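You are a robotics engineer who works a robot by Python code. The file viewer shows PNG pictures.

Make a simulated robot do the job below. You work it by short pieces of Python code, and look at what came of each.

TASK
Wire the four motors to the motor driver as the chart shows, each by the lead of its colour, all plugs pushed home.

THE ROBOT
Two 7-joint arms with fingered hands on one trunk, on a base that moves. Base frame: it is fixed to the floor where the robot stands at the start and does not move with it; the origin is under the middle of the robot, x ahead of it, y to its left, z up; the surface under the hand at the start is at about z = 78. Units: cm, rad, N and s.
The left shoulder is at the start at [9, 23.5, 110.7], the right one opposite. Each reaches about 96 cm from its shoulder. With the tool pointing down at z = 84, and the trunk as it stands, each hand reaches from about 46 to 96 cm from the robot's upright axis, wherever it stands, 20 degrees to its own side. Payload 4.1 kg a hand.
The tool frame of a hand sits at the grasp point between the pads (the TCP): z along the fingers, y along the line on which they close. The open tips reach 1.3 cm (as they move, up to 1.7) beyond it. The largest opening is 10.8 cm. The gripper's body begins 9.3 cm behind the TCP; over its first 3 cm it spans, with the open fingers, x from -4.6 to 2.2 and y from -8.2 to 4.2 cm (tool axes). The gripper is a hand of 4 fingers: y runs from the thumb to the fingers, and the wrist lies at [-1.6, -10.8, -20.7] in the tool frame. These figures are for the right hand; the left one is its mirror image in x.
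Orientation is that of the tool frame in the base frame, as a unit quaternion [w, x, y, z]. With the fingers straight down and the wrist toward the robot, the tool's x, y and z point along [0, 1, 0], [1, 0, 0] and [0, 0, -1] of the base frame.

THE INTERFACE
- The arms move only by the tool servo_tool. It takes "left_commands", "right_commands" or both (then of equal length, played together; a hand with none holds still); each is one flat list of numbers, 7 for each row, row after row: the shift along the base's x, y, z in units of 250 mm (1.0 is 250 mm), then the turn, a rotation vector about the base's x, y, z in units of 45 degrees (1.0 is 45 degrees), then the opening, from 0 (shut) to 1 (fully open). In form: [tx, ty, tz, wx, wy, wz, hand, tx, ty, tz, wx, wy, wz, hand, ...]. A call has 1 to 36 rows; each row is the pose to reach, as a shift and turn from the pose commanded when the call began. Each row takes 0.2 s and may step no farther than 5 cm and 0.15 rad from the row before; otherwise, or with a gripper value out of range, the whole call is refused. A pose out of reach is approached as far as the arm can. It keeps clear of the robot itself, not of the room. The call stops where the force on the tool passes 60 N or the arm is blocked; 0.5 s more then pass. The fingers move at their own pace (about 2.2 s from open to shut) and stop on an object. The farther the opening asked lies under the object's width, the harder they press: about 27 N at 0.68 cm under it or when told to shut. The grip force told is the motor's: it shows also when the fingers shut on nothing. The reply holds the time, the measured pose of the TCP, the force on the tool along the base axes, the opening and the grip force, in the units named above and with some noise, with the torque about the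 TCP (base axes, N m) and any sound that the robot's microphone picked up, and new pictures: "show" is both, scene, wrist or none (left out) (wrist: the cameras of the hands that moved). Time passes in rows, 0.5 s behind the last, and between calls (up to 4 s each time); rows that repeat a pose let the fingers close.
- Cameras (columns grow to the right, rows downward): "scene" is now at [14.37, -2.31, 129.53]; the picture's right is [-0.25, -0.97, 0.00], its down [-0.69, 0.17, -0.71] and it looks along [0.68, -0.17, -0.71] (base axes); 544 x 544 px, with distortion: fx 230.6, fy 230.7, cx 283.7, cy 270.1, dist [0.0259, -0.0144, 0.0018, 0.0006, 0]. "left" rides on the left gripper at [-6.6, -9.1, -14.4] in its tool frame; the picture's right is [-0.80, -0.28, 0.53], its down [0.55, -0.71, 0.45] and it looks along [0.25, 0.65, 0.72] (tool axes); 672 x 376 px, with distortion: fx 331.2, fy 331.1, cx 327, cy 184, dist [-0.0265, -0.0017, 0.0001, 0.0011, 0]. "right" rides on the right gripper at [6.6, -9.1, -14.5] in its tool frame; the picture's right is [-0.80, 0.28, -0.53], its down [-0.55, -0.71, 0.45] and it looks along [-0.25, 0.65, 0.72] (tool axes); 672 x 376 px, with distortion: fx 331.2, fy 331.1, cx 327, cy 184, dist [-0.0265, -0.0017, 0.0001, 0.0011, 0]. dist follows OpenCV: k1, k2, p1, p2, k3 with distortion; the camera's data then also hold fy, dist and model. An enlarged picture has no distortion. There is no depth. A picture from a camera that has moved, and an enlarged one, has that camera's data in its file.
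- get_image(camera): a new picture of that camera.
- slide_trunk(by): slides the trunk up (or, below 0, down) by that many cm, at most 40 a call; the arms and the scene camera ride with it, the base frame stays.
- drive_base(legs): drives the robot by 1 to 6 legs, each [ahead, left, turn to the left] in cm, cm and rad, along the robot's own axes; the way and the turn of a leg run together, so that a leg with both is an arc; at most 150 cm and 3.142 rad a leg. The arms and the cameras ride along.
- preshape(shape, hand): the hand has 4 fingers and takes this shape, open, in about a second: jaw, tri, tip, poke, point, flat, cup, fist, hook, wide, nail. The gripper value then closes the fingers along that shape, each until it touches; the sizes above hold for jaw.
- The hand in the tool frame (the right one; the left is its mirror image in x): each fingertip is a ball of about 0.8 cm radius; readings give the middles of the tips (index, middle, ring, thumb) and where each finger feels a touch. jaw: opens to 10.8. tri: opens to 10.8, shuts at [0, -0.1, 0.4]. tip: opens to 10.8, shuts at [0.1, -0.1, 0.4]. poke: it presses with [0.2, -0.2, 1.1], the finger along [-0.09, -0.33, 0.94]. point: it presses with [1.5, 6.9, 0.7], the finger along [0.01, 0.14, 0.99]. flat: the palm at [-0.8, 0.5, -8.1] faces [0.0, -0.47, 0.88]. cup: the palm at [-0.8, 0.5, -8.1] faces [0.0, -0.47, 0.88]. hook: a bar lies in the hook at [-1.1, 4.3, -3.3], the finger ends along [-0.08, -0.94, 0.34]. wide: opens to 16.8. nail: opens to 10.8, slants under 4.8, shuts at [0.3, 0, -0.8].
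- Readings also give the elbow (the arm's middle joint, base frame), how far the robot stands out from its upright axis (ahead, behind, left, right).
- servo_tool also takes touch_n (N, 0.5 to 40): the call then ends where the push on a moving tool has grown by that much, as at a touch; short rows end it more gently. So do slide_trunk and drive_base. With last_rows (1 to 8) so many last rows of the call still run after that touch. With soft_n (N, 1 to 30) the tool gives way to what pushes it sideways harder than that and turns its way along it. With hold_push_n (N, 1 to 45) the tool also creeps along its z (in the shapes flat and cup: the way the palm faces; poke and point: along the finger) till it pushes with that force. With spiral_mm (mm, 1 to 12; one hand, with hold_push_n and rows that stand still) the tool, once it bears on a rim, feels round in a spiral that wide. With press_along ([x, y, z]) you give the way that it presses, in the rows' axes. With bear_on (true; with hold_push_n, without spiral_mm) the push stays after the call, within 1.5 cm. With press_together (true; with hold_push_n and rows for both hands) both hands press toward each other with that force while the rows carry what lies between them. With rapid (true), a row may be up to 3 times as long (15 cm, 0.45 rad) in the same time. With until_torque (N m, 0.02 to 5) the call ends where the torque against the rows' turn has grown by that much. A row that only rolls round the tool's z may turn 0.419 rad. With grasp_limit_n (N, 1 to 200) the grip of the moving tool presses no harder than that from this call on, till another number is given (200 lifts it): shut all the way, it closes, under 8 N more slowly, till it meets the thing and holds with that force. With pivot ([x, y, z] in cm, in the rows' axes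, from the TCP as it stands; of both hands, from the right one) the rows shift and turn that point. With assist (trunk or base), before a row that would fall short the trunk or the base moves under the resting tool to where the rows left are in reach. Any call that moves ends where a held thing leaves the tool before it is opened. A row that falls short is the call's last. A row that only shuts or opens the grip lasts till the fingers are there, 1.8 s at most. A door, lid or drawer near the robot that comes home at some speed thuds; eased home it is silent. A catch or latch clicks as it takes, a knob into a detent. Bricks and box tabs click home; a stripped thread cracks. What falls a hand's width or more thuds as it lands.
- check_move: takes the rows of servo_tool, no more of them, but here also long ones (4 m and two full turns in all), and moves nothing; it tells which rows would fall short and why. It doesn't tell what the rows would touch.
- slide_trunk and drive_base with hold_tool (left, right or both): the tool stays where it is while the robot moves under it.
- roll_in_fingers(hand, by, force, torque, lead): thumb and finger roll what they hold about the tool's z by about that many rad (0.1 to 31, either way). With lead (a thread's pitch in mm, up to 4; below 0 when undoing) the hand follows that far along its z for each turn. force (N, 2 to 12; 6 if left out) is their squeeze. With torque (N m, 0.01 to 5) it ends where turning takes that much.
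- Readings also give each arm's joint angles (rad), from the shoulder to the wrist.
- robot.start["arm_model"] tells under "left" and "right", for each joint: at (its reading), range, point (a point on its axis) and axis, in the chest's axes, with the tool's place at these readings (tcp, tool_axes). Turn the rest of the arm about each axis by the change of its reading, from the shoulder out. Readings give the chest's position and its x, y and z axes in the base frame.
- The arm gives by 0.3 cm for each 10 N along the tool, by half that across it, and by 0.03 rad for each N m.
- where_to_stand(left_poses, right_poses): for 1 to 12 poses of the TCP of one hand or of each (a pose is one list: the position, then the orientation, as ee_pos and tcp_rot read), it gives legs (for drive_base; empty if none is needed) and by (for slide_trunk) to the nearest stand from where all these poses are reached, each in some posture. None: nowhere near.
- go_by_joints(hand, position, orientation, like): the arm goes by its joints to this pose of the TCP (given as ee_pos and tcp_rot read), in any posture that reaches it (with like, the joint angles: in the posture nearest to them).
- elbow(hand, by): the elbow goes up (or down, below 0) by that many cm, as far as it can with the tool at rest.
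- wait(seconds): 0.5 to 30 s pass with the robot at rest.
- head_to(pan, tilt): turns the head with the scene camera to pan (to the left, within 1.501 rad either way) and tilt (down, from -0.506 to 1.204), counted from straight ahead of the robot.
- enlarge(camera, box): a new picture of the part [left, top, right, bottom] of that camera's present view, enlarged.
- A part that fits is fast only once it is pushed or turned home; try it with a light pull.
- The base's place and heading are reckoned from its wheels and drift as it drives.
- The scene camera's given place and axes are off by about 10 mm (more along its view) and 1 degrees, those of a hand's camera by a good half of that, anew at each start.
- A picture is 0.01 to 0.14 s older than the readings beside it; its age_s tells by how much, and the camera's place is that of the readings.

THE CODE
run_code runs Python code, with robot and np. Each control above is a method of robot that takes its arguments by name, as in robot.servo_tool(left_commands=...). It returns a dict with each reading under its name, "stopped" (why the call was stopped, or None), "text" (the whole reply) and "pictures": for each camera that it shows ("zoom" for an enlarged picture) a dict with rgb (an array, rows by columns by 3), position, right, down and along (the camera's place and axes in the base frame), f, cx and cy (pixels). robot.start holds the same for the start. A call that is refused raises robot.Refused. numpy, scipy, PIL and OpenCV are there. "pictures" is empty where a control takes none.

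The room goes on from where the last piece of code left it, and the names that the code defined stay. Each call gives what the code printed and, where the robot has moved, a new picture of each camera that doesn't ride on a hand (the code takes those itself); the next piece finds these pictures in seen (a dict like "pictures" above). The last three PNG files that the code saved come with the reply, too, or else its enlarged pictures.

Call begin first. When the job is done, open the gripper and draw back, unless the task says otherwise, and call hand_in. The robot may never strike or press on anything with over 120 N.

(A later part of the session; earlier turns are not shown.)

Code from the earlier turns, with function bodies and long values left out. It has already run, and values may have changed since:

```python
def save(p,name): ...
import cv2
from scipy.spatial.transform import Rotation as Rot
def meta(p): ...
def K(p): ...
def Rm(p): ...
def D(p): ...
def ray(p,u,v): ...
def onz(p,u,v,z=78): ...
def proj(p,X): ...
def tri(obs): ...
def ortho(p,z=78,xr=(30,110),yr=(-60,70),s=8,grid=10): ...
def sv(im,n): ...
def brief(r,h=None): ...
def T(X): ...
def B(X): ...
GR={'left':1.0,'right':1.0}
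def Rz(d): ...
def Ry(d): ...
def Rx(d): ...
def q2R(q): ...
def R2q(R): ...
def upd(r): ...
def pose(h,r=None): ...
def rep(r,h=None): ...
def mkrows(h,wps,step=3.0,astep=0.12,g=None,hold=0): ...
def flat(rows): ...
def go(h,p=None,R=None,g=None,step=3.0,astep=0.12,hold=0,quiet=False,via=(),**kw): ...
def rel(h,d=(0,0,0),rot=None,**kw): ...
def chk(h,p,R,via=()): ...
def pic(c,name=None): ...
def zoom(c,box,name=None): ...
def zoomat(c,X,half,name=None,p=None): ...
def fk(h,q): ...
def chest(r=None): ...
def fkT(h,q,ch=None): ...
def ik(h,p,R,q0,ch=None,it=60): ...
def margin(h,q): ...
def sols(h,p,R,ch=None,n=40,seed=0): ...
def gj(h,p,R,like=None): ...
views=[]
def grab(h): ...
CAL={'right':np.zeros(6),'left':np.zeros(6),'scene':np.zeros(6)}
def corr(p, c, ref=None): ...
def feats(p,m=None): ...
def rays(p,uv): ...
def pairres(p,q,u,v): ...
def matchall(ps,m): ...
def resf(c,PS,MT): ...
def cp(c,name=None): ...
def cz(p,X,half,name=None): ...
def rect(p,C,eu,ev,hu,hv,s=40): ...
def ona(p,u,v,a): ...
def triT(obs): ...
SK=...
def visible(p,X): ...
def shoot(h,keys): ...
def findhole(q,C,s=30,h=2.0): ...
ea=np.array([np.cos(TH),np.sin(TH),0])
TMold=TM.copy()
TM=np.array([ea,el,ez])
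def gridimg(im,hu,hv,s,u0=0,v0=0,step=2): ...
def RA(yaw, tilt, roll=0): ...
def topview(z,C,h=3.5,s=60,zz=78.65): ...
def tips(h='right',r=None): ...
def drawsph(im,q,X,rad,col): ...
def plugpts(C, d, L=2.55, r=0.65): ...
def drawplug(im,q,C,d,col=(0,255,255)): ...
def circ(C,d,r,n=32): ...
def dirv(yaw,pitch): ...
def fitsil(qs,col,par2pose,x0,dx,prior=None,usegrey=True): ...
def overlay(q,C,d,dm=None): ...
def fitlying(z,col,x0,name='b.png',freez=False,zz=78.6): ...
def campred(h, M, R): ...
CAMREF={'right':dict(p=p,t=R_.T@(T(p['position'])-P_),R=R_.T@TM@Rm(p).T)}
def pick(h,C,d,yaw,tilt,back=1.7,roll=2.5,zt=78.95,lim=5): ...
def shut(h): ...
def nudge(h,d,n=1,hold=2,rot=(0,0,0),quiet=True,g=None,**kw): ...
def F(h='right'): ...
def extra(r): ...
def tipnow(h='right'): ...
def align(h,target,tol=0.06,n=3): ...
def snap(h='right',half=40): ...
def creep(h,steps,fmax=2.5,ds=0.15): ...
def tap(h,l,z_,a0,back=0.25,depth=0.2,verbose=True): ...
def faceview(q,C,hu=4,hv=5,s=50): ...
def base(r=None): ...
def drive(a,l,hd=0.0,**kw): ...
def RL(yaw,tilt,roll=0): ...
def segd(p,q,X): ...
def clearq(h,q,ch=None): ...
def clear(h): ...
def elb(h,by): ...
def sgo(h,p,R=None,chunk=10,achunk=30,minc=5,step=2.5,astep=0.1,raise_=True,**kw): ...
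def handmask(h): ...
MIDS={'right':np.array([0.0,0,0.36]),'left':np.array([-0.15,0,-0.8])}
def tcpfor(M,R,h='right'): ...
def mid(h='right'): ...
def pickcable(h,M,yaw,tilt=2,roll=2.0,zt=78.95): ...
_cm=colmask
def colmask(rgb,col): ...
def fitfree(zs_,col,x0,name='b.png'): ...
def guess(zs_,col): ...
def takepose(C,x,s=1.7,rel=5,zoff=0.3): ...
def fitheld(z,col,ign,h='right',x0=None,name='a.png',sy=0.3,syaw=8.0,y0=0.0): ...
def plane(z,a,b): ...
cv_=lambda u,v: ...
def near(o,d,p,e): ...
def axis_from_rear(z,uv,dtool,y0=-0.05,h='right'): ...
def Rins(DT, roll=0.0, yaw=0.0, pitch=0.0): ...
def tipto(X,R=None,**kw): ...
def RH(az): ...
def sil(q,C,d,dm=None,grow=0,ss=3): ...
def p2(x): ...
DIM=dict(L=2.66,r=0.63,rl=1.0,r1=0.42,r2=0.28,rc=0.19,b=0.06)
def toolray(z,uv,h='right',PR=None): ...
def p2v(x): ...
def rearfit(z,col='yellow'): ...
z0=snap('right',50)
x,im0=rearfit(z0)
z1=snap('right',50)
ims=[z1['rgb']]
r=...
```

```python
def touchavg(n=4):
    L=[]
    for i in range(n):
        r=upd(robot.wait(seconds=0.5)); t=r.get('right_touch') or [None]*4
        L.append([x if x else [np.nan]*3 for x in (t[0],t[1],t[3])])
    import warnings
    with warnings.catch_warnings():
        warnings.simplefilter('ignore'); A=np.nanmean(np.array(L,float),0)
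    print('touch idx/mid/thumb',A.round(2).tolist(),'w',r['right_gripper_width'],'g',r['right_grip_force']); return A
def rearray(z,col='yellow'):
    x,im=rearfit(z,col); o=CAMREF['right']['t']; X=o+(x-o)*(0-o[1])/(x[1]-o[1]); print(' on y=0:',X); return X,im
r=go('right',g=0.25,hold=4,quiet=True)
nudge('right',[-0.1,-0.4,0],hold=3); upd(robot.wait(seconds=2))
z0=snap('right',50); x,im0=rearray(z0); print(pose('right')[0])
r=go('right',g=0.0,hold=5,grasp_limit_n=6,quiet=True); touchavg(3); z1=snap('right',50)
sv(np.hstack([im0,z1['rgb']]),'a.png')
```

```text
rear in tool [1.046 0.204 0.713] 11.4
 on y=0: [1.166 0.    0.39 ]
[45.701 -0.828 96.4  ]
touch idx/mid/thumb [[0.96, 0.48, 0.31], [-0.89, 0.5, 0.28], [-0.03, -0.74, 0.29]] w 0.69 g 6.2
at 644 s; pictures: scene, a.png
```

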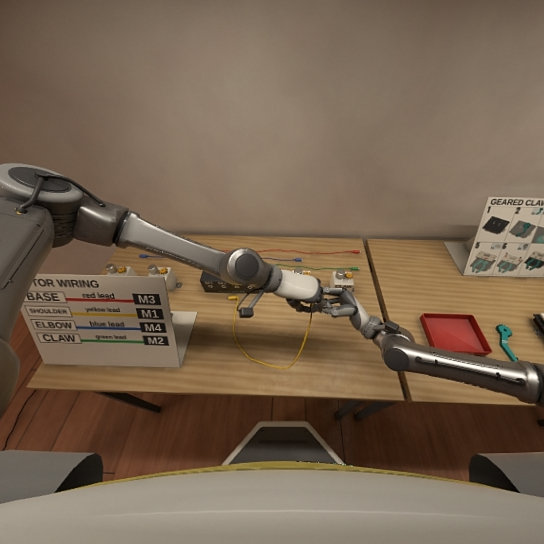

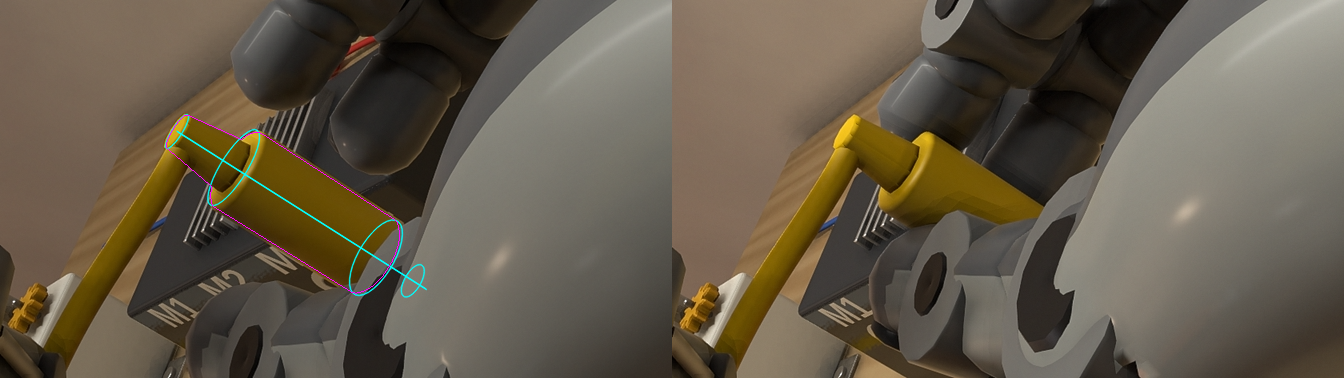

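```python
o,dd=toolray(z1,(234,178)); Xr=o+dd*(-0.125-o[1])/dd[1]; print('rear (camera frame) at y=-0.125',Xr)
o,dd=toolray(z1,(176,131)); print('relief end',o+dd*(-0.125-o[1])/dd[1])
r=go('left',g=0.22,hold=2,quiet=True)
r=rel('left',[-1,2,5],step=2,quiet=True)
r=sgo('left',[52,42,126],RL(-50,0),chunk=25,achunk=45,step=4)
DT=np.array([-1.,0,0]); TIP=Xr+3.56*DT
Ri=RA(90,0,0)
r=sgo('right',[48,4,90],Ri,achunk=45,astep=0.14)
touchavg(2); z=snap('right',50); sv(z['rgb'],'a.png')
```

```text
rear (camera frame) at y=-0.125 [ 1.066 -0.125  0.409]
relief end [ 2.206 -0.125  0.184]
left [ 52.41  41.82 126.36] [-50.2   0.2   0.1] elb [ 16.  65. 150.] q [ 1.94  1.67 -1.99  1.77 -0.81  0.86  2.4 ] {'upper': 45.6, 'fore': 35.1, 'cam': 36.1, 'hand': 25.8} []
right [48.11  3.85 90.22] [90.   0.1 -0.2] elb [ 43. -31. 134.] q [ 1.47  0.75 -2.2   1.9   0.35 -0.05  0.9 ] {'upper': 65.2, 'fore': 37.7, 'cam': 42.1, 'hand': 29.7} []
touch idx/mid/thumb [[1.0, 0.48, 0.35], [-0.87, 0.6, 0.3], [-0.01, -0.7, 0.3]] w 0.68 g 5.6
at 658 s; pictures: scene, a.png
```

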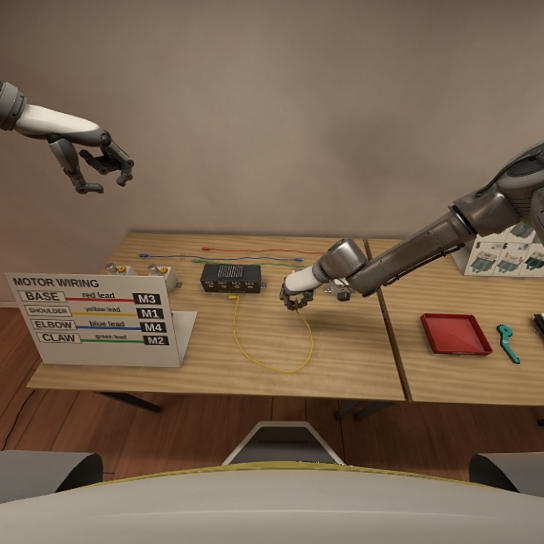

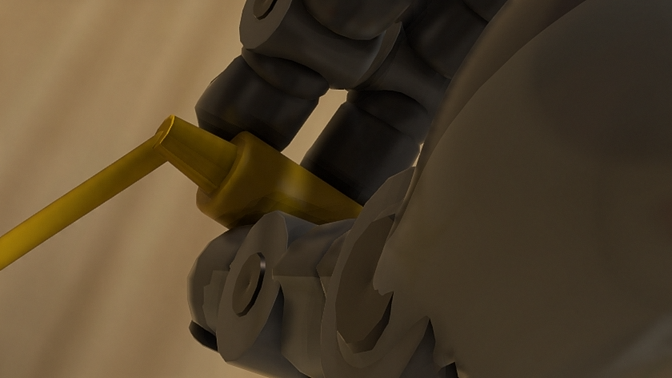

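```python
def campred(h,P,R):
    p0=CAMREF[h]; q=dict(p0['p']); q['position']=B(P+R@p0['t']); A=TM.T@R@p0['R']; q['right'],q['down'],q['along']=A.T; return q
HM=handmask('right')
def vis(P,R,X):
    u,v=proj(campred('right',P,R),B(X))[0]; return (round(u),round(v)), bool(25<u<650 and 25<v<350 and HM[int(v),int(u)]>0 and HM[int(v),int(u)+12]>0)
for off in ([-1,-8,6],[2,-1,8],[-2,-3,3],[0,-4,6],[1,-9,6],[3,-3,6],[0,-1,5],[1,-2,11],[-1,-5,1]):
    print(off,vis(SK['M1']+off-Ri@TIP,Ri,SK['M1']))
IGN=[[(205,240),(240,222),(268,205),(300,208),(330,216),(360,203),(420,160),(420,377),(180,377),(180,270)],[(0,230),(150,132),(168,168),(0,280)]]
Ct,dt=fitheld(z,'yellow',IGN,sy=0.02,syaw=0.7,y0=-0.09,x0=[1.6,-0.09,0.45,0,0])
```

```text
[-1, -8, 6] ((344, 213), False)
[2, -1, 8] ((273, 274), False)
[-2, -3, 3] ((363, 259), False)
[0, -4, 6] ((321, 246), False)
[1, -9, 6] ((328, 191), False)
[3, -3, 6] ((284, 236), False)
[0, -1, 5] ((316, 278), False)
[1, -2, 11] ((272, 278), False)
[-1, -5, 1] ((376, 219), False)
fit [ 1.367 -0.088  0.397 -0.076  0.467] err 5.6 tip [50.39   3.878 89.764] yaw -0.1 pitch -0.2 tool tip [-2.327 -0.091  0.416]
at 658 s; pictures: a.png
```

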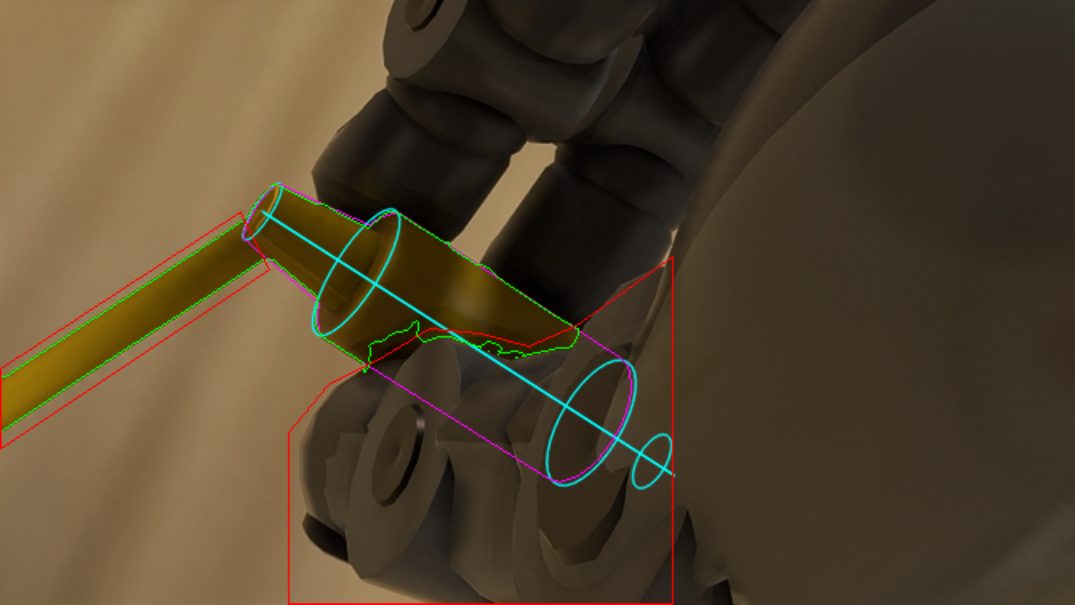

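```python
TIP=Ct+0.9*dt; DT=dt
HM=np.full((376,672),255,np.uint8); cv2.fillPoly(HM,[np.array([(288,225),(300,185),(335,140),(410,90),(420,75),(480,68),(672,135),(672,376),(585,376),(497,275),(400,318),(325,305),(288,280)])],0)
def vis(P,R,X):
    u,v=proj(campred('right',P,R),B(X))[0]; return (round(u),round(v)), bool(25<u<650 and 25<v<362 and HM[int(v),int(u)]>0)
for off in ([-5,0,4],[-7,0,3],[-4,1,5],[-8,-1,6],[-10,0,3],[-6,0,10],[-3,2,3],[-2,3,0],[-6,1,0],[-10,-1,12],[-4,2,8],[-12,0,1]):
    print(off,vis(SK['M1']+off-Ri@TIP,Ri,SK['M1']))
```

```text
[-5, 0, 4] ((375, 320), True)
[-7, 0, 3] ((407, 331), True)
[-4, 1, 5] ((352, 330), True)
[-8, -1, 6] ((390, 328), True)
[-10, 0, 3] ((437, 349), True)
[-6, 0, 10] ((337, 336), True)
[-3, 2, 3] ((355, 335), True)
[-2, 3, 0] ((371, 340), True)
[-6, 1, 0] ((429, 334), True)
[-10, -1, 12] ((361, 346), True)
[-4, 2, 8] ((324, 348), True)
[-12, 0, 1] ((481, 358), True)
at 658 s; pictures: none, as the robot has not moved
```

```python
def view(key,off,R,h=2.5):
    r=sgo('right',SK[key]+off-R@TIP,R,step=2.5,chunk=15,hold=1,achunk=45); p=cp('right'); z=cz(p,SK[key],40)
    uv,X=findhole(z,SK[key],h=h); im=rect(z,X,[0,-1,0],[0,0,-1],2,2,50); cv2.circle(im,(100,100),17,(0,255,255),1)
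    print('  hole',X); return (z,*uv),im
V=[view('M1',[1,-11,8],RA(80,25,0)),view('M1',[-5,0.3,4],Ri),view('M1',[-5.5,1.2,0.3],Ri)]
print(triT([v[0] for v in V])); sv(np.hstack([v[1] for v in V]),'a.png'); touchavg(2)
```

```text
right [58.45 24.35 89.57] [ 80.   -0.2 -24.9] elb [ 45. -15. 126.] q [ 1.38  0.28 -1.95  1.51  0.28 -0.56  0.96] {'upper': 49.1, 'fore': 16.1, 'cam': 19.0, 'hand': 12.8} []
  hole [59.483 34.6   82.545]
right [52.12 35.31 86.71] [90.2  0.2 -0.2] elb [ 41.   3. 131.] q [ 1.66 -0.17 -2.44  1.1   1.01  0.23  1.01] {'upper': 37.0, 'fore': 7.4, 'cam': 10.4, 'hand': 5.1} []
  hole [59.483 34.578 82.564]
right [51.79 36.15 82.93] [90.2 -0.1 -0.1] elb [ 40.   3. 127.] q [ 1.56 -0.22 -2.5   0.95  0.89  0.27  1.13] {'upper': 34.2, 'fore': 6.4, 'cam': 9.6, 'hand': 6.2} []
  hole [59.483 34.701 82.548]
(array([59.546, 34.675, 82.478]), array([0.01, 0.06, 0.06]))
touch idx/mid/thumb [[1.02, 0.48, 0.3], [-0.92, 0.61, 0.25], [-0.01, -0.67, 0.3]] w 0.68 g 5.8
at 666 s; pictures: scene, a.png
```

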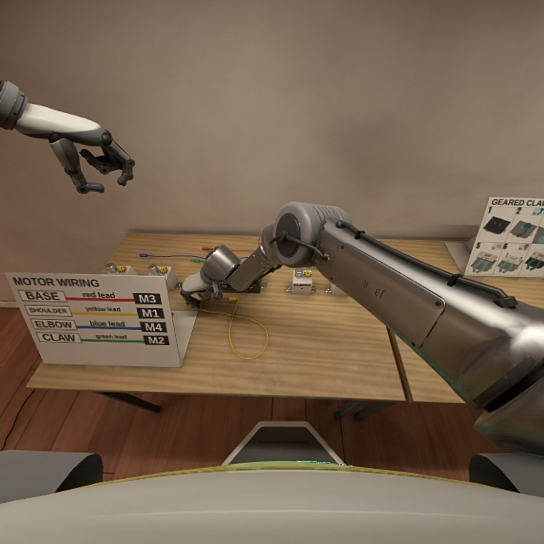

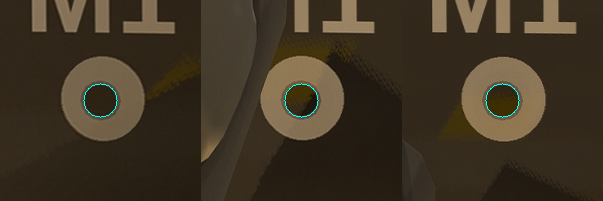

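```python
SM=np.array([59.55,34.7,82.48])
r=go('right',SM-[0.8,0,0]-Ri@TIP,Ri,step=1.0,hold=1,quiet=True,grasp_limit_n=10)
align('right',SM-[0.6,0,0])
def creep(h,steps,fmax=2.5,ds=0.15,line=None):
    for i in range(steps):
        e=np.zeros(3) if line is None else 0.7*(np.array(line)-tipnow(h))
        r=nudge(h,[ds,e[1],e[2]],hold=2); f=F(h); t=r.get(h+'_touch')
        print(tipnow(h).round(2),f.round(1),r[h+'_gripper_width'],r[h+'_grip_force'],[x and x[2] for x in t] if t else None,extra(r))
        if -f[0]>fmax or r['stopped']: break
creep('right',10,3.0,line=SM)
z=snap('right',50); sv(z['rgb'],'a.png')
```

```text
tip [59.095 34.756 82.489]
[59.23 34.61 82.45] [-0.2  0.1 -0.2] 0.65 9.4 [0.27, 0.28, None, 0.32] []
[59.37 34.69 82.57] [0.  0.2 0.1] 0.62 10.2 [0.43, 0.31, None, 0.3] []
[59.37 34.68 82.48] [-0.8  0.2  0.3] 0.57 10.0 [0.47, 0.26, None, 0.31] []
[59.61 34.59 82.47] [-1.9  1.2 -0.1] 0.6 9.8 [0.3, 0.44, None, 0.32] []
[59.63 34.58 82.47] [-2.4  1.2  0.3] 0.59 10.3 [0.46, 0.36, None, 0.29] ['right hand out of reach, approached as far as the arm can: row 1 (row 1: joint 3 at its end (1 is at the shoulder); short by 0.4 cm and 0.0 rad)']
[59.61 34.42 82.57] [-2.3  2.6 -0.1] 0.64 9.8 [0.29, 0.39, None, 0.37] []
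[59.61 34.42 82.57] [-2.8  2.9  0.3] 0.61 10.1 [0.32, 0.39, None, 0.24] ['right hand out of reach, approached as far as the arm can: row 1 (row 1: joint 3 at its end (1 is at the shoulder); short by 0.5 cm and 0.0 rad)']
[59.65 34.4  82.53] [-2.6  3.7  0. ] 0.77 9.6 [0.34, 0.37, None, 0.23] []
[59.73 34.53 82.38] [-2.5  3.5  0.2] 0.73 10.4 [0.25, 0.28, None, 0.29] ['right hand out of reach, approached as far as the arm can: row 1 (row 1: joint 3 at its end (1 is at the shoulder); short by 0.5 cm and 0.0 rad)']
[59.74 34.43 82.73] [-2.6  3.3  0.1] 0.73 9.8 [0.19, 0.49, None, 0.28] []
at 681 s; pictures: scene, a.png
```

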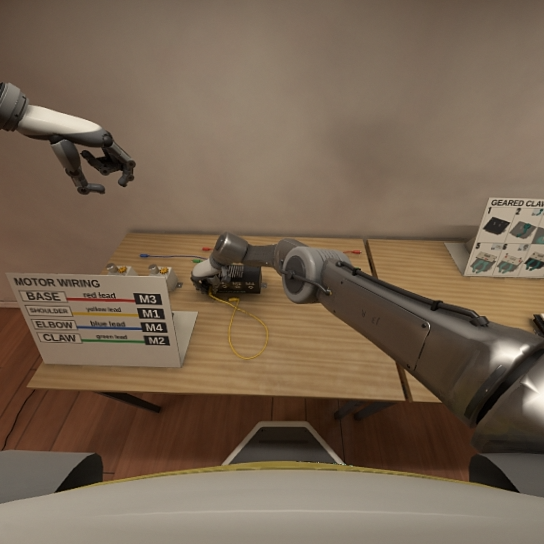

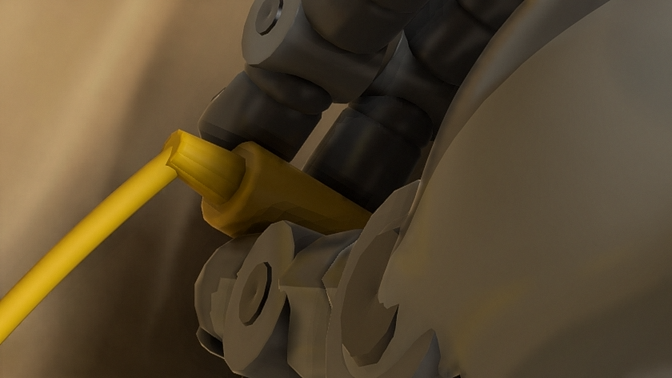

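```python
r=go('right',SM+[-4.5,0.3,0.5]-Ri@TIP,Ri,step=1.0,hold=1,quiet=True,grasp_limit_n=6,via=[(SM+[-1,0,0]-Ri@TIP,Ri)])
r=drive(0,25,0.03,hold_tool='right'); print(r['right_joint angles'],clear('right'),clear('left'))
SK['M1']=SM.copy()
V2=[view('M1',[-5.5,1.2,0.3],Ri),view('M1',[-5,0.3,4],Ri)]
touchavg(2); z=snap('right',50); sv(z['rgb'],'a.png')
```

```text
stopped: None t 689.1
  left P [ 54.51  60.13 126.4 ] ypr [-50.2   0.1   0.1] F [-0.2 -0.1  0.2] Tq [ 0.01 -0.   -0.03] w 2.33 g 0.1 elb [ 18.  83. 150.]
  right P [52.84 34.91 83.37] ypr [90.   0.3 -0.1] F [ 0.2  0.2 -0.2] Tq [ 0.   -0.01 -0.02] w 0.62 g 6.0 elb [ 47.  -1. 126.]
  >> right_touch: [[0.94, 0.36, 0.36], [-0.94, 0.5, 0.35], -, [0.01, -0.72, 0.35]]
base [ 0.221 24.53   0.026]
[1.353, 0.377, -2.1, 1.328, -0.466, 0.182, 1.815] {'upper': 36.4, 'fore': 7.8, 'cam': 10.7, 'hand': 7.4} {'upper': 43.9, 'fore': 35.0, 'cam': 35.7, 'hand': 26.2}
right [51.83 35.8  83.1 ] [90.  -0.1  0.1] elb [ 47.  -0. 126.] q [ 1.35  0.36 -2.1   1.34 -0.47  0.15  1.83] {'upper': 35.8, 'fore': 6.6, 'cam': 9.8, 'hand': 6.3} []
  hole [59.55  34.535 82.396]
right [52.25 35.1  87.01] [90.  -0.1  0.1] elb [ 47.  -1. 129.] q [ 1.44  0.41 -2.12  1.44 -0.45  0.15  1.86] {'upper': 38.4, 'fore': 7.7, 'cam': 10.5, 'hand': 5.2} []
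  hole [59.55  34.592 82.514]
touch idx/mid/thumb [[0.92, 0.44, 0.28], [-0.94, 0.5, 0.3], [-0.04, -0.8, 0.31]] w 0.65 g 6.0
at 692 s; pictures: scene, a.png
```

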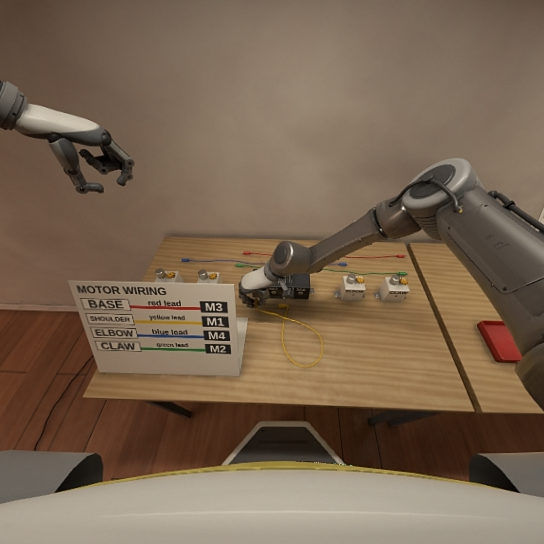

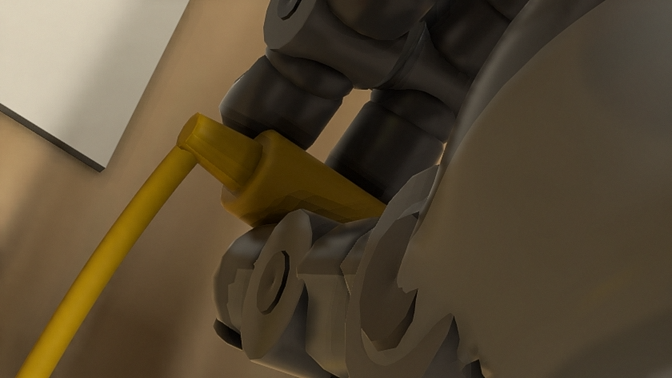

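```python
SM=np.array([59.55,34.63,82.48])
r=go('right',SM-[0.8,0,0]-Ri@TIP,Ri,step=1.0,hold=1,quiet=True,grasp_limit_n=12)
align('right',SM-[0.5,0,0])
def feel(steps,fmax=6,ds=0.12,k=0.04,h='right'):
    f=np.zeros(3)
    for i in range(steps):
        lat=np.where(np.abs(f[1:])>0.6,np.clip(k*f[1:],-0.12,0.12),0)
        r=nudge(h,[ds,lat[0],lat[1]],hold=2); f=F(h); t=r.get(h+'_touch')
        print(tipnow(h).round(2),f.round(1),r[h+'_gripper_width'],r[h+'_grip_force'],[x and x[2] for x in t] if t else None,extra(r))
        if -f[0]>fmax or r['stopped'] or not t or not t[3]: break
feel(12,6)
z=snap('right',50); sv(z['rgb'],'a.png')
```

```text
tip [59.029 34.7   82.404]
[59.1  34.62 82.33] [-0.3  0.   0.1] 0.7 12.4 [0.22, 0.31, None, 0.24] []
[59.32 34.68 82.4 ] [-0.1 -0.3  0.1] 0.7 12.2 [0.27, 0.35, None, 0.18] []
[59.36 34.59 82.44] [-0.2 -0.1 -0.2] 0.61 11.7 [0.47, 0.26, None, 0.31] []
[59.52 34.57 82.29] [-0.8 -0.5 -0. ] 0.65 12.2 [0.35, 0.28, None, 0.36] []
[59.62 34.58 82.31] [-2.  -0.4  0.1] 0.69 12.1 [0.3, 0.29, None, 0.22] []
[59.66 34.57 82.31] [-2.9 -0.1  0.7] 0.7 11.7 [0.32, 0.26, None, 0.21] []
[59.61 34.51 82.19] [-4.  -0.2  0.2] 0.7 12.1 [0.34, 0.39, -2.96, 0.17] []
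[59.77 34.66 82.38] [-4.7 -0.8  0.5] 0.72 12.2 [0.35, 0.25, -3.03, 0.25] []
[59.8  34.48 82.49] [-5.5 -0.3  0. ] 0.68 11.7 [0.3, 0.27, None, 0.3] []
[59.86 34.48 82.48] [-7.2 -0.3  0.7] 0.68 12.1 [0.26, 0.31, None, 0.2] []
at 708 s; pictures: scene, a.png
```

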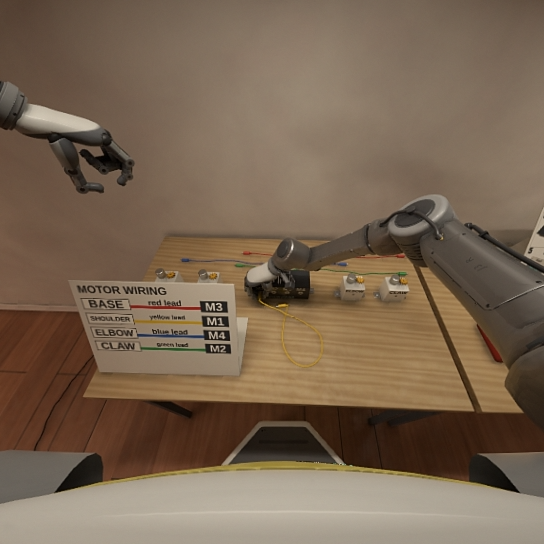

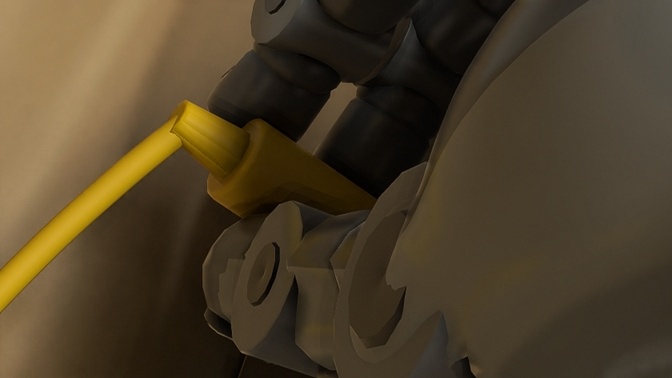

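```python
nudge('right',[-0.9,0,0.2],n=2,hold=1)
def autoign(z,col):
    # keep only the plug's own blob; ignore the thumb (fixed in the picture) and the lead
    P,R=pose('right'); pts=np.array([[1.05,-0.75,-0.1],[0.3,-0.55,-0.55],[-1.2,-0.3,-0.6]])
    return None
def heldfit(col,y0,name='a.png'):
    z=snap('right',50); P,R=pose('right')
    # ignore polygon given in normalised camera coordinates
    pl_=[[tuple(proj(z,B(P+R@X))[0]) for X in poly] for poly in IGN3]
    m,_=colmask(z['rgb'],col); m2=cv2.morphologyEx(m,cv2.MORPH_OPEN,cv2.getStructuringElement(cv2.MORPH_ELLIPSE,(39,39)))
    cable=((m>0)&(cv2.dilate(m2,np.ones((9,9),np.uint8))==0)).astype(np.uint8)
    cs,_=cv2.findContours(cv2.dilate(cable,np.ones((3,3),np.uint8)),cv2.RETR_EXTERNAL,cv2.CHAIN_APPROX_SIMPLE)
    pl_+=[c[:,0].tolist() for c in cs if cv2.contourArea(c)>900]
    return fitheld(z,col,pl_,sy=0.02,syaw=0.7,y0=y0,x0=[1.35,y0,0.4,0,0],name=name)
zt=snap('right',50); sv(zt['rgb'],'b.png'); print(zt['f'],zt['cx'],zt['cy']); A=touchavg(2)
```

```text
1236.8 319.4 -40.3
touch idx/mid/thumb [[1.0, 0.49, 0.3], [-0.92, 0.54, 0.26], [0.02, -0.79, 0.28]] w 0.7 g 12.0
at 710 s; pictures: scene, b.png
```

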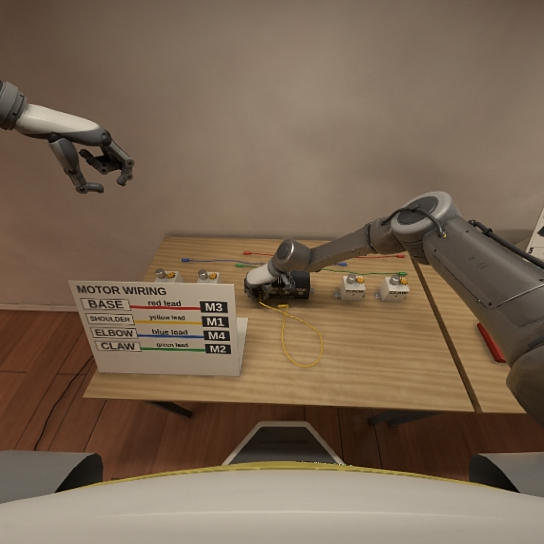

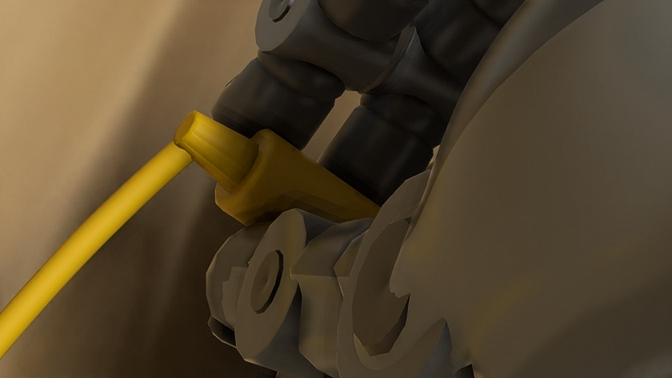

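```python
L=[];L2=[]
for i in range(6):
    upd(robot.wait(seconds=0.5)); P,R=pose('right'); p=cp('right')
    L.append(np.r_[R.T@(T(p['position'])-P),np.degrees(Rot.from_matrix((R.T@TM@Rm(p).T)@CAMREF['right']['R'].T).as_rotvec())]); L2.append(np.r_[P,T(p['position'])])
print(np.array(L)); print(np.array(L2)); print(CAMREF['right']['t'])
```

```text
[[  6.526  -8.93  -14.068   0.132  -0.118  -0.176]
 [  6.517  -8.926 -14.078   0.135  -0.115  -0.176]
 [  6.517  -8.926 -14.068   0.128  -0.116  -0.174]
 [  6.517  -8.926 -14.068   0.131  -0.118  -0.173]
 [  6.517  -8.926 -14.068   0.132  -0.112  -0.171]
 [  6.517  -8.926 -14.068   0.135  -0.117  -0.169]]
[[56.965 34.628 83.08  50.43  25.679 97.131]
 [56.956 34.624 83.07  50.43  25.679 97.131]
 [56.956 34.624 83.08  50.43  25.679 97.131]
 [56.956 34.624 83.08  50.43  25.679 97.131]
 [56.956 34.624 83.08  50.43  25.679 97.131]
 [56.956 34.624 83.08  50.43  25.679 97.131]]
[  6.478  -9.007 -13.896]
at 713 s; pictures: scene
```

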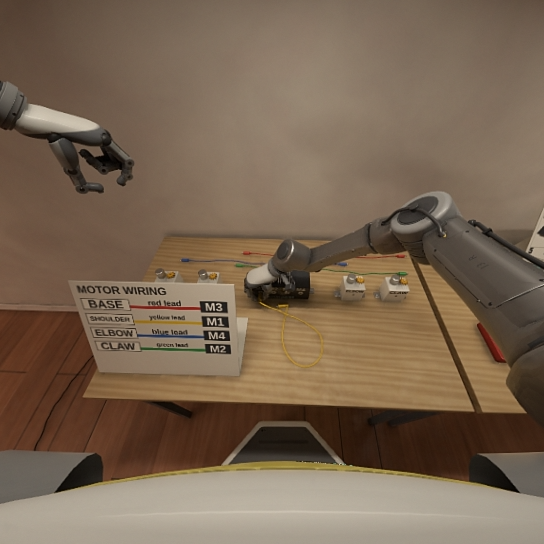

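```python
L=[]
for h,p,(P,R) in views:
    P=T(P@TMold); R=TM@TMold.T@R
    q=corr(p,CAL['right']); L.append(np.r_[R.T@(T(q['position'])-P),np.degrees(Rot.from_matrix((R.T@TM@Rm(q).T)@CAMREF['right']['R'].T).as_rotvec())])
L=np.array(L); print(L); print(L.mean(0),L.std(0))
out=[]
for dv in ([0,0.1,0],[0,-0.1,0],[0,0,0.1],[0,0,-0.1],[-0.1,0,0],[0.1,0,0],[0,0,0],[0,0,0]):
    nudge('right',dv,hold=2); p=cp('right'); out.append(np.r_[pose('right')[0],T(p['position'])])
out=np.array(out); print((out-out[-1]).round(2))
```

```text
[[  6.539  -8.937 -13.944   0.158  -0.133   0.015]
 [  6.86   -9.098 -14.006   0.312   0.042  -0.275]
 [  6.534  -8.839 -14.118   0.339   0.045  -0.038]
 [  6.575  -8.841 -14.031   0.134   0.028  -0.182]
 [  6.688  -9.012 -13.995   0.069  -0.093  -0.178]
 [  6.631  -9.029 -14.086   0.246  -0.036  -0.175]
 [  6.43   -8.986 -14.077   0.18    0.014  -0.337]
 [  6.644  -8.853 -14.179   0.313  -0.022  -0.184]
 [  6.619  -9.111 -14.017   0.196   0.254  -0.12 ]
 [  6.72   -8.932 -14.15    0.231  -0.065  -0.115]]
[  6.624  -8.964 -14.06    0.218   0.003  -0.159] [0.112 0.096 0.07  0.083 0.101 0.098]
[[-0.15 -0.13 -0.16 -0.08  0.03  0.15]
 [-0.15 -0.13 -0.16 -0.08  0.03  0.15]
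 [ 0.09 -0.1   0.08 -0.04 -0.01  0.14]
 [-0.15 -0.13 -0.07 -0.04 -0.02  0.08]
 [-0.15 -0.13 -0.06 -0.04 -0.02  0.08]
 [ 0.    0.    0.   -0.    0.    0.  ]
 [ 0.    0.    0.    0.    0.    0.  ]
 [ 0.    0.    0.    0.    0.    0.  ]]
at 722 s; pictures: scene
```

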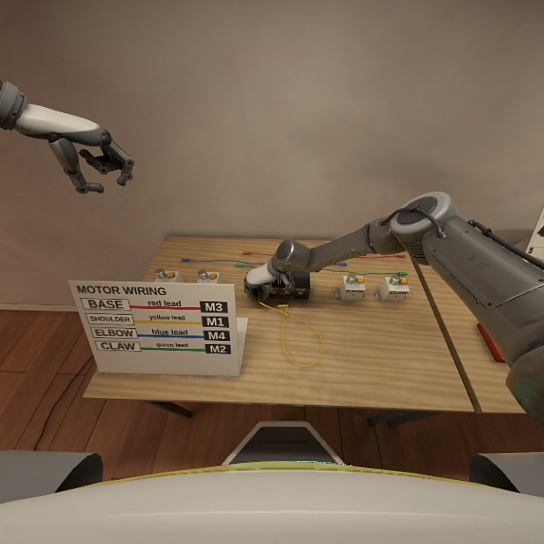

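```python
CAMREF['right']['t']=L.mean(0)[:3]; CAMREF['right']['R']=Rot.from_rotvec(np.radians(L.mean(0)[3:])).as_matrix()@CAMREF['right']['R']
def pose_of(q):
    R=TM@Rm(q).T@CAMREF['right']['R'].T; return T(q['position'])-R@CAMREF['right']['t'],R
def cpose(): return pose_of(cp('right'))
def ctip():
    P,R=cpose(); return P+R@TIP
def toolcam(z):
    q=dict(z); q['position']=B(CAMREF['right']['t']); A=TM.T@CAMREF['right']['R']; q['right'],q['down'],q['along']=A.T; return q
def hsnap():
    p=cp('right'); return toolcam(corr(zoom('right',[238,194,417,294]),CAL['right'],p['raw']))
def fithand(z,col,y0,yaw0=0.0,name='a.png',ign=None,syaw=0.7,sy=0.02):
    def p2(x):
        d=np.array([-np.cos(np.radians(x[4]))*np.cos(np.radians(x[3])),np.sin(np.radians(x[3])),np.sin(np.radians(x[4]))])
        return np.array([0.0,x[1],x[2]])+d*x[0],d,DIM
    m,_=_cm(z['rgb'],col); gr=np.zeros_like(m)
    m2=cv2.morphologyEx(m,cv2.MORPH_OPEN,cv2.getStructuringElement(cv2.MORPH_ELLIPSE,(37,37)))
    cable=((m>0)&(cv2.dilate(m2,np.ones((7,7),np.uint8))==0)).astype(np.uint8)
    cs,_=cv2.findContours(cv2.dilate(cable,np.ones((3,3),np.uint8)),cv2.RETR_EXTERNAL,cv2.CHAIN_APPROX_SIMPLE)
    ign=list(IGNH if ign is None else ign)+[c[:,0].tolist() for c in cs if cv2.contourArea(c)>1200]
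    for pl_ in ign: cv2.fillPoly(gr,[np.array(pl_,np.int32)],1)
    old=globals()['colmask']; globals()['colmask']=lambda rgb,c:(m,gr)
    try: x,e=fitsil([z],col,p2,[1.35,y0,0.4,yaw0,0],[.03,.02,.02,1,1],prior=lambda x:[(x[1]-y0)/sy,(x[3]-yaw0)/syaw])
    finally: globals()['colmask']=old
    C,d,_=p2(x); im=overlay(z,C,d)
    cs,_=cv2.findContours(m,cv2.RETR_EXTERNAL,cv2.CHAIN_APPROX_NONE); cv2.drawContours(im,cs,-1,(0,255,0),1)
    for pl_ in ign: cv2.polylines(im,[np.array(pl_,np.int32)],True,(255,0,0),1)
    if name: sv(cv2.resize(im,None,fx=1.5,fy=1.5),name)
    print('fit',x,'err',round(e,1),'tip',C+0.9*d); return C+0.9*d,d
zt=hsnap(); sv(zt['rgb'],'b.png')
IGNH=[[(205,240),(250,218),(285,200),(315,205),(345,214),(380,200),(440,155),(440,377),(180,377),(180,270)]]
TIP,DT=fithand(zt,'yellow',-0.135)
print(ctip())
```

```text
fit [ 1.381 -0.136  0.258  0.045  3.36 ] err 4.6 tip [-2.277 -0.134  0.391]
[59.393 34.578 82.564]
at 722 s; pictures: b.png, a.png
```

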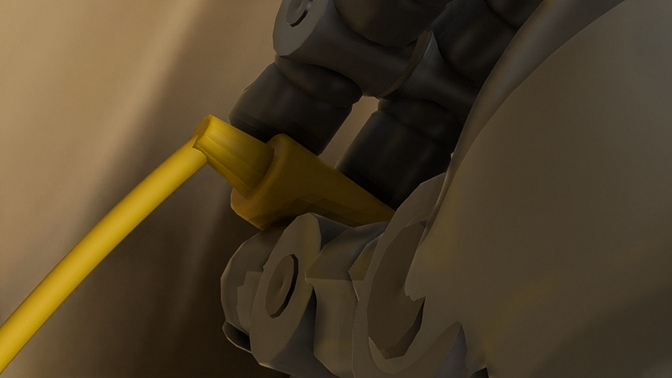

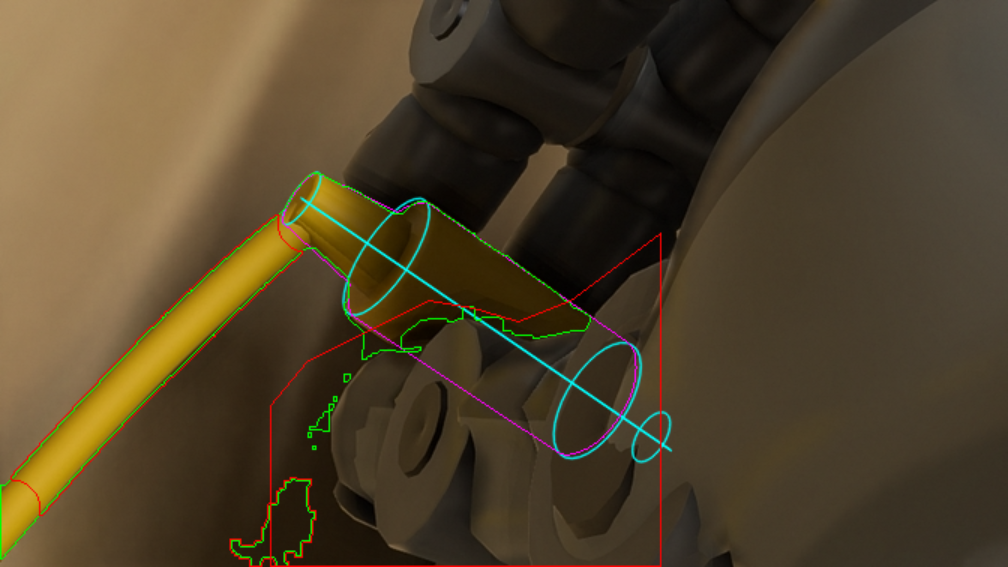

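```python
SM=np.array([59.55,34.56,82.46])
Ri=Rins(DT)
r=go('right',SM-[0.6,0,0]-Ri@TIP,Ri,step=0.5,hold=3,quiet=True,grasp_limit_n=24)
def calign(target,n=3,tol=0.07):
    for i in range(n):
        e=np.array(target)-ctip()
        if np.linalg.norm(e)<tol: break
        nudge('right',e,n=max(1,int(np.linalg.norm(e)/0.8)+1),hold=1)
    print('tip',ctip())
calign(SM-[0.3,0,0])
rows=[[0,0,0,0,0,0,0.0]]*5
r=upd(robot.servo_tool(right_commands=flat(rows),hold_push_n=14,spiral_mm=4,press_along=[float(v) for v in ea])); rep(r,'right')
print(ctip()); z=hsnap(); sv(z['rgb'],'a.png')
```

```text
tip [59.471 34.386 82.431]
stopped: None t 744.2
  right P [57.87 34.68 82.66] ypr [90.1  0.2 -3.4] F [-9.5  0.   1.2] Tq [-0.01 -0.09 -0.05] w 0.0 g 24.2 elb [ 46.  -0. 124.]
  >> left_mean force: [-0.05, -0.04, -0.01]
  >> right_mean force: [-4.64, 1.5, 1.6]
  >> right_touch: [[0.98, 1.19, -3.74], [-1.62, -0.58, -0.13], [-3.05, 1.92, -3.1], [0.9, 0.0, -3.07]]
  >> right joints allow a turn about the tool's z of: [3.316, -1.047]
  >> the right tool went since the first touch: [-0.01, 0.08, -0.05]
[60.186 34.521 82.405]
at 744 s; pictures: scene, a.png
```

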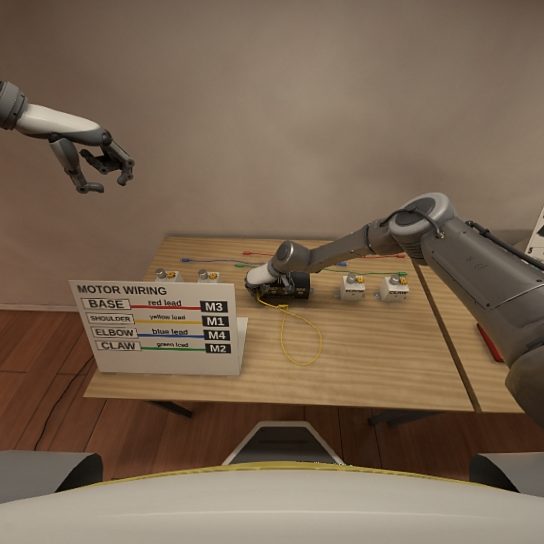

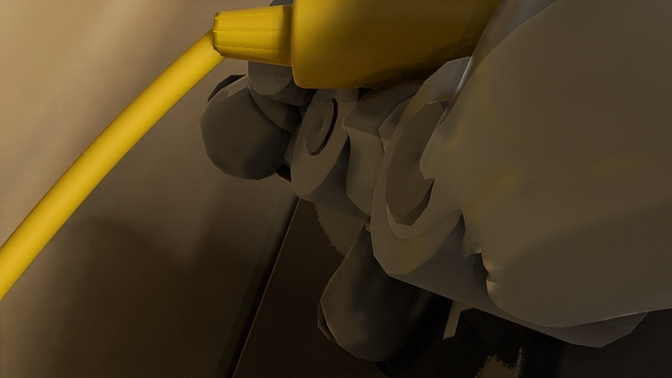

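```python
r=nudge('right',[-2.5,0,0],n=3,hold=1,grasp_limit_n=8,quiet=False)
Rg=RA(88,0,0)
r=go('right',[48,0,81.5],Rg,step=2,via=[([51,30,83],None),([49,20,83],None)]); z=hsnap(); sv(z['rgb'],'a.png')
r=go('right',[48,0,78.8],Rg,step=0.4,touch_n=2.5,quiet=True)
r=go('right',g=0.25,hold=4,quiet=True)
r=rel('right',[0,0,6],step=1.5,quiet=True)
p=cp('right','b.png')
```

```text
stopped: None t 745.5
  right P [55.59 34.64 82.58] ypr [90.   0.2 -3.4] F [-0.6  0.3  0.6] Tq [ 0.   -0.01 -0.02] w 0.0 g 3.3 elb [ 47.  -1. 125.]
  >> right_touch: [-, -, -, [0.8, -0.31, -3.28]]
  >> right joints allow a turn about the tool's z of: [3.316, -1.396]
stopped: stopped in row 7 (right hand): the held thing left the tool; the commanded pose is now the measured one t 747.4
  right P [50.91 28.08 83.  ] ypr [90.   0.3 -3.6] F [ 0.4  0.4 -0.2] Tq [-0.01 -0.02 -0.01] w 0.0 g 4.9 elb [ 46.  -7. 127.]
  >> right joints allow a turn about the tool's z of: [2.793, -5.236]
  >> stopped in row 7 (right hand): the held thing left the tool; the commanded pose is now the measured one
Traceback (most recent call last):
  File "code100", line 4, in <module>
    r=go('right',[48,0,78.8],Rg,step=0.4,touch_n=2.5,quiet=True)
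  File "code7", line 39, in go
    assert len(rows)<=36,len(rows)
           ^^^^^^^^^^^^^
AssertionError: 72
at 748 s; pictures: scene, a.png
```

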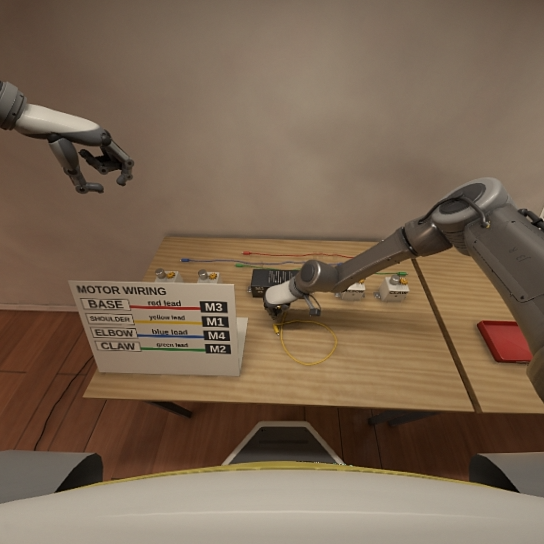

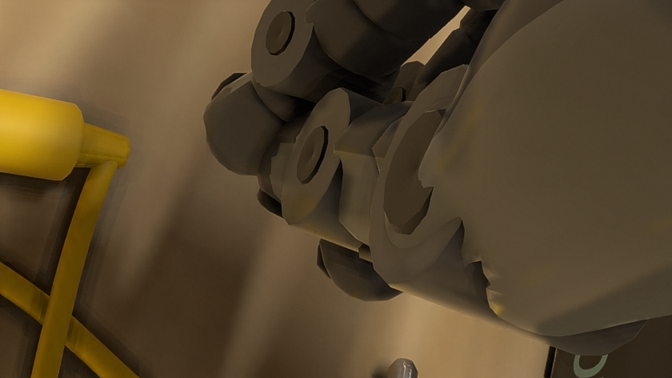

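```python
r=go('right',g=0.25,hold=2,quiet=True)
r=sgo('right',[50,-14,100],RA(70,0,0),chunk=25,step=4)
p=cp('right','a.png')
def orthoT(p,ar,lr,s=12,zz=78.3,step=5):
    C=[(ar[0]+ar[1])/2,(lr[0]+lr[1])/2,zz]; hu=(lr[1]-lr[0])/2; hv=(ar[1]-ar[0])/2
    return gridimg(rect(p,C,[0,-1,0],[-1,0,0],hu,hv,s),hu,hv,s,-C[1],-C[0],step)
ps=cp('scene'); zs=cz(ps,[45,20,78],70)
sv(np.hstack([orthoT(p,(22,66),(-4,42)),orthoT(zs,(22,66),(-4,42))]),'b.png')
```

```text
right [ 50.21 -13.96 100.04] [69.9  0.   0.1] elb [ 22. -34. 140.] q [ 1.24  1.61 -1.95  1.78 -0.46  0.56  1.45] {'upper': 59.7, 'fore': 57.1, 'cam': 58.0, 'hand': 48.0} []
at 755 s; pictures: scene, a.png, b.png
```

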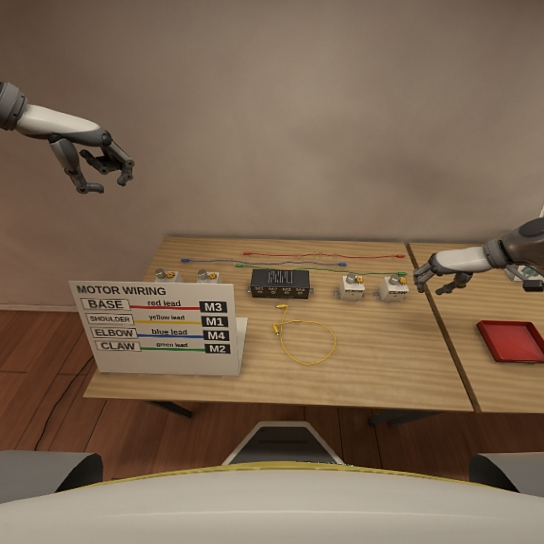

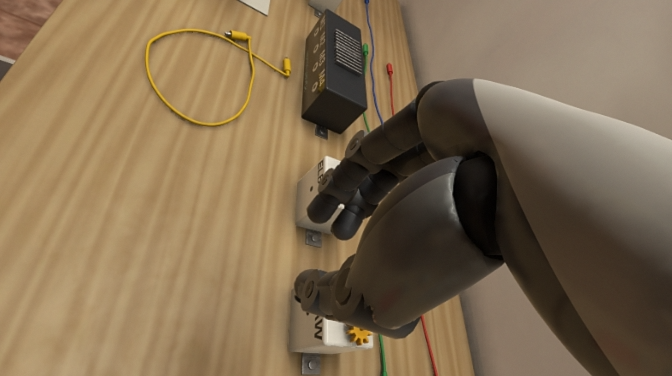

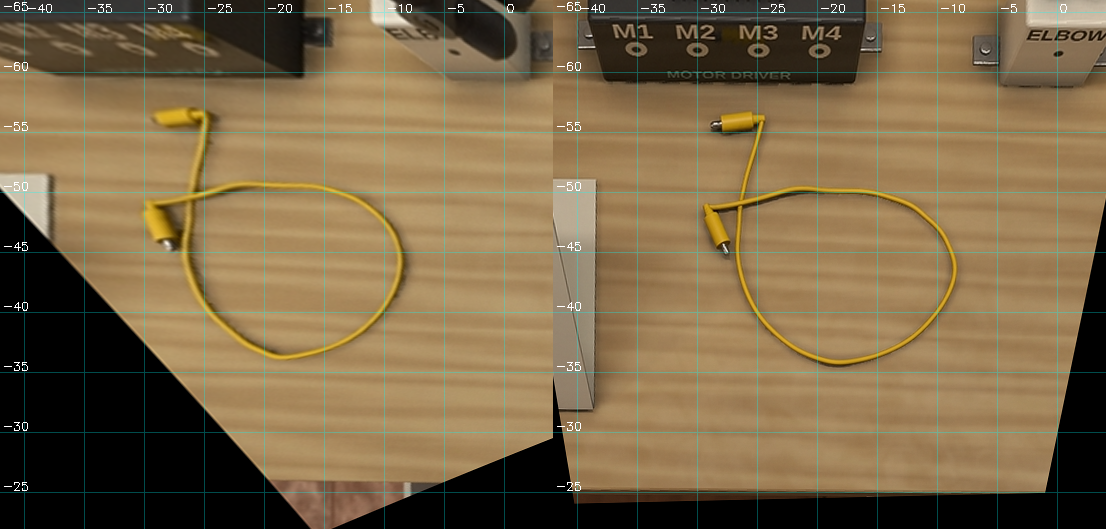

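```python
def scan(h,P,R,bl=None,cz_=None,n=30,top=6):
    c,C=chest(); c=c.copy()
    if bl is not None: c[:2]=bl
    if cz_ is not None: c[2]=cz_
    out=[]
    for q in sols(h,P,R,(c,C),n=n):
        cl=clearq(h,q,(c,C)); out.append((min(cl['upper'],cl['fore']),margin(h,q),q,fkT(h,q,(c,C))[2][3],cl))
    out.sort(key=lambda t:-t[0])
    for o in out[:top]+out[-1:]: print(round(o[0],1),'m',round(o[1],2),o[2].round(2),'elb',o[3].round(0),'cam',round(o[4]['cam'],1),'hand',round(o[4]['hand'],1))
for bl in ([0,25],[-3,8]):
    print(bl); scan('left',[50.5,24,78.1],RL(0,2,2),bl)
print(chest()[0])
```

```text
[0, 25]
6.3 m 0.0 [-0.09 -0.4  -0.45  1.49 -0.72 -0.98  0.47] elb [ 7. 33. 99.] cam 19.4 hand 8.5
2.2 m 0.31 [ 1.42  0.14 -2.11  1.53 -2.55  1.12 -0.89] elb [ 45.  43. 126.] cam 19.4 hand 8.6
2.1 m 0.14 [ 1.44  0.14 -2.43  1.74  0.4  -1.12  2.66] elb [ 45.  44. 126.] cam 19.4 hand 8.6
1.7 m 0.29 [ 1.38  0.17 -2.06  1.54 -2.57  1.14 -0.94] elb [ 45.  45. 125.] cam 19.4 hand 8.6
-0.1 m 0.61 [ 1.03  0.35 -1.96  1.71  0.2  -1.33  2.13] elb [ 40.  55. 115.] cam 19.4 hand 8.6
-0.1 m 0.0 [ 0.98  0.36 -1.54  1.61 -2.86  1.34 -1.45] elb [ 40.  55. 114.] cam 19.4 hand 8.6
-0.1 m 0.0 [ 0.98  0.36 -1.54  1.61 -2.86  1.34 -1.45] elb [ 40.  55. 114.] cam 19.4 hand 8.6
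[-3, 8]
6.4 m 0.06 [-0.02 -0.35 -0.06  1.69 -0.37 -1.   -0.02] elb [ 6. 19. 97.] cam 19.4 hand 8.6
6.3 m 0.0 [-0.01 -0.4   0.    1.69 -0.38 -0.99 -0.09] elb [ 6. 17. 98.] cam 19.3 hand 8.5
5.5 m 0.08 [ 1.48  0.38 -2.37  1.7  -2.78  0.94 -0.66] elb [ 43.  35. 130.] cam 19.4 hand 8.6
4.8 m 0.08 [ 1.44  0.44 -2.29  1.71 -2.79  0.96 -0.76] elb [ 43.  37. 129.] cam 19.4 hand 8.6
3.5 m 0.12 [ 1.33  0.57 -2.45  1.8   0.05 -1.01  2.58] elb [ 41.  44. 127.] cam 19.4 hand 8.6
3.4 m 0.13 [ 1.31  0.58 -2.43  1.8   0.05 -1.01  2.56] elb [ 40.  44. 126.] cam 19.4 hand 8.6
3.4 m 0.13 [ 1.31  0.58 -2.43  1.8   0.05 -1.01  2.56] elb [ 40.  44. 126.] cam 19.4 hand 8.6
[  0.669  24.682 133.45 ]
at 755 s; pictures: none, as the robot has not moved
```

```python
r=upd(robot.preshape(shape='nail',hand='right')); GR['right']=1.0; MIDS['right']=np.array([0.15,0,-0.8])
r=go('right',g=0.18,hold=1,quiet=True)
Rg=RA(0,2,2)
r=sgo('right',tcpfor([50,21,87],Rg),Rg,chunk=20,step=4,achunk=45)
p=cp('right'); z=cz(p,[50,25,78.3],110)
sv(topview(z,[50,25],h=7,s=45,zz=78.3),'b.png')
```

```text
right [50.11 20.87 86.54] [ 0.3 -1.8 -2.4] elb [ 44. -10. 122.] q [ 1.18  0.58 -2.    2.07  0.25 -1.44  2.2 ] {'upper': 43.4, 'fore': 12.8, 'cam': 9.0, 'hand': 13.6} []
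at 763 s; pictures: scene, b.png
```

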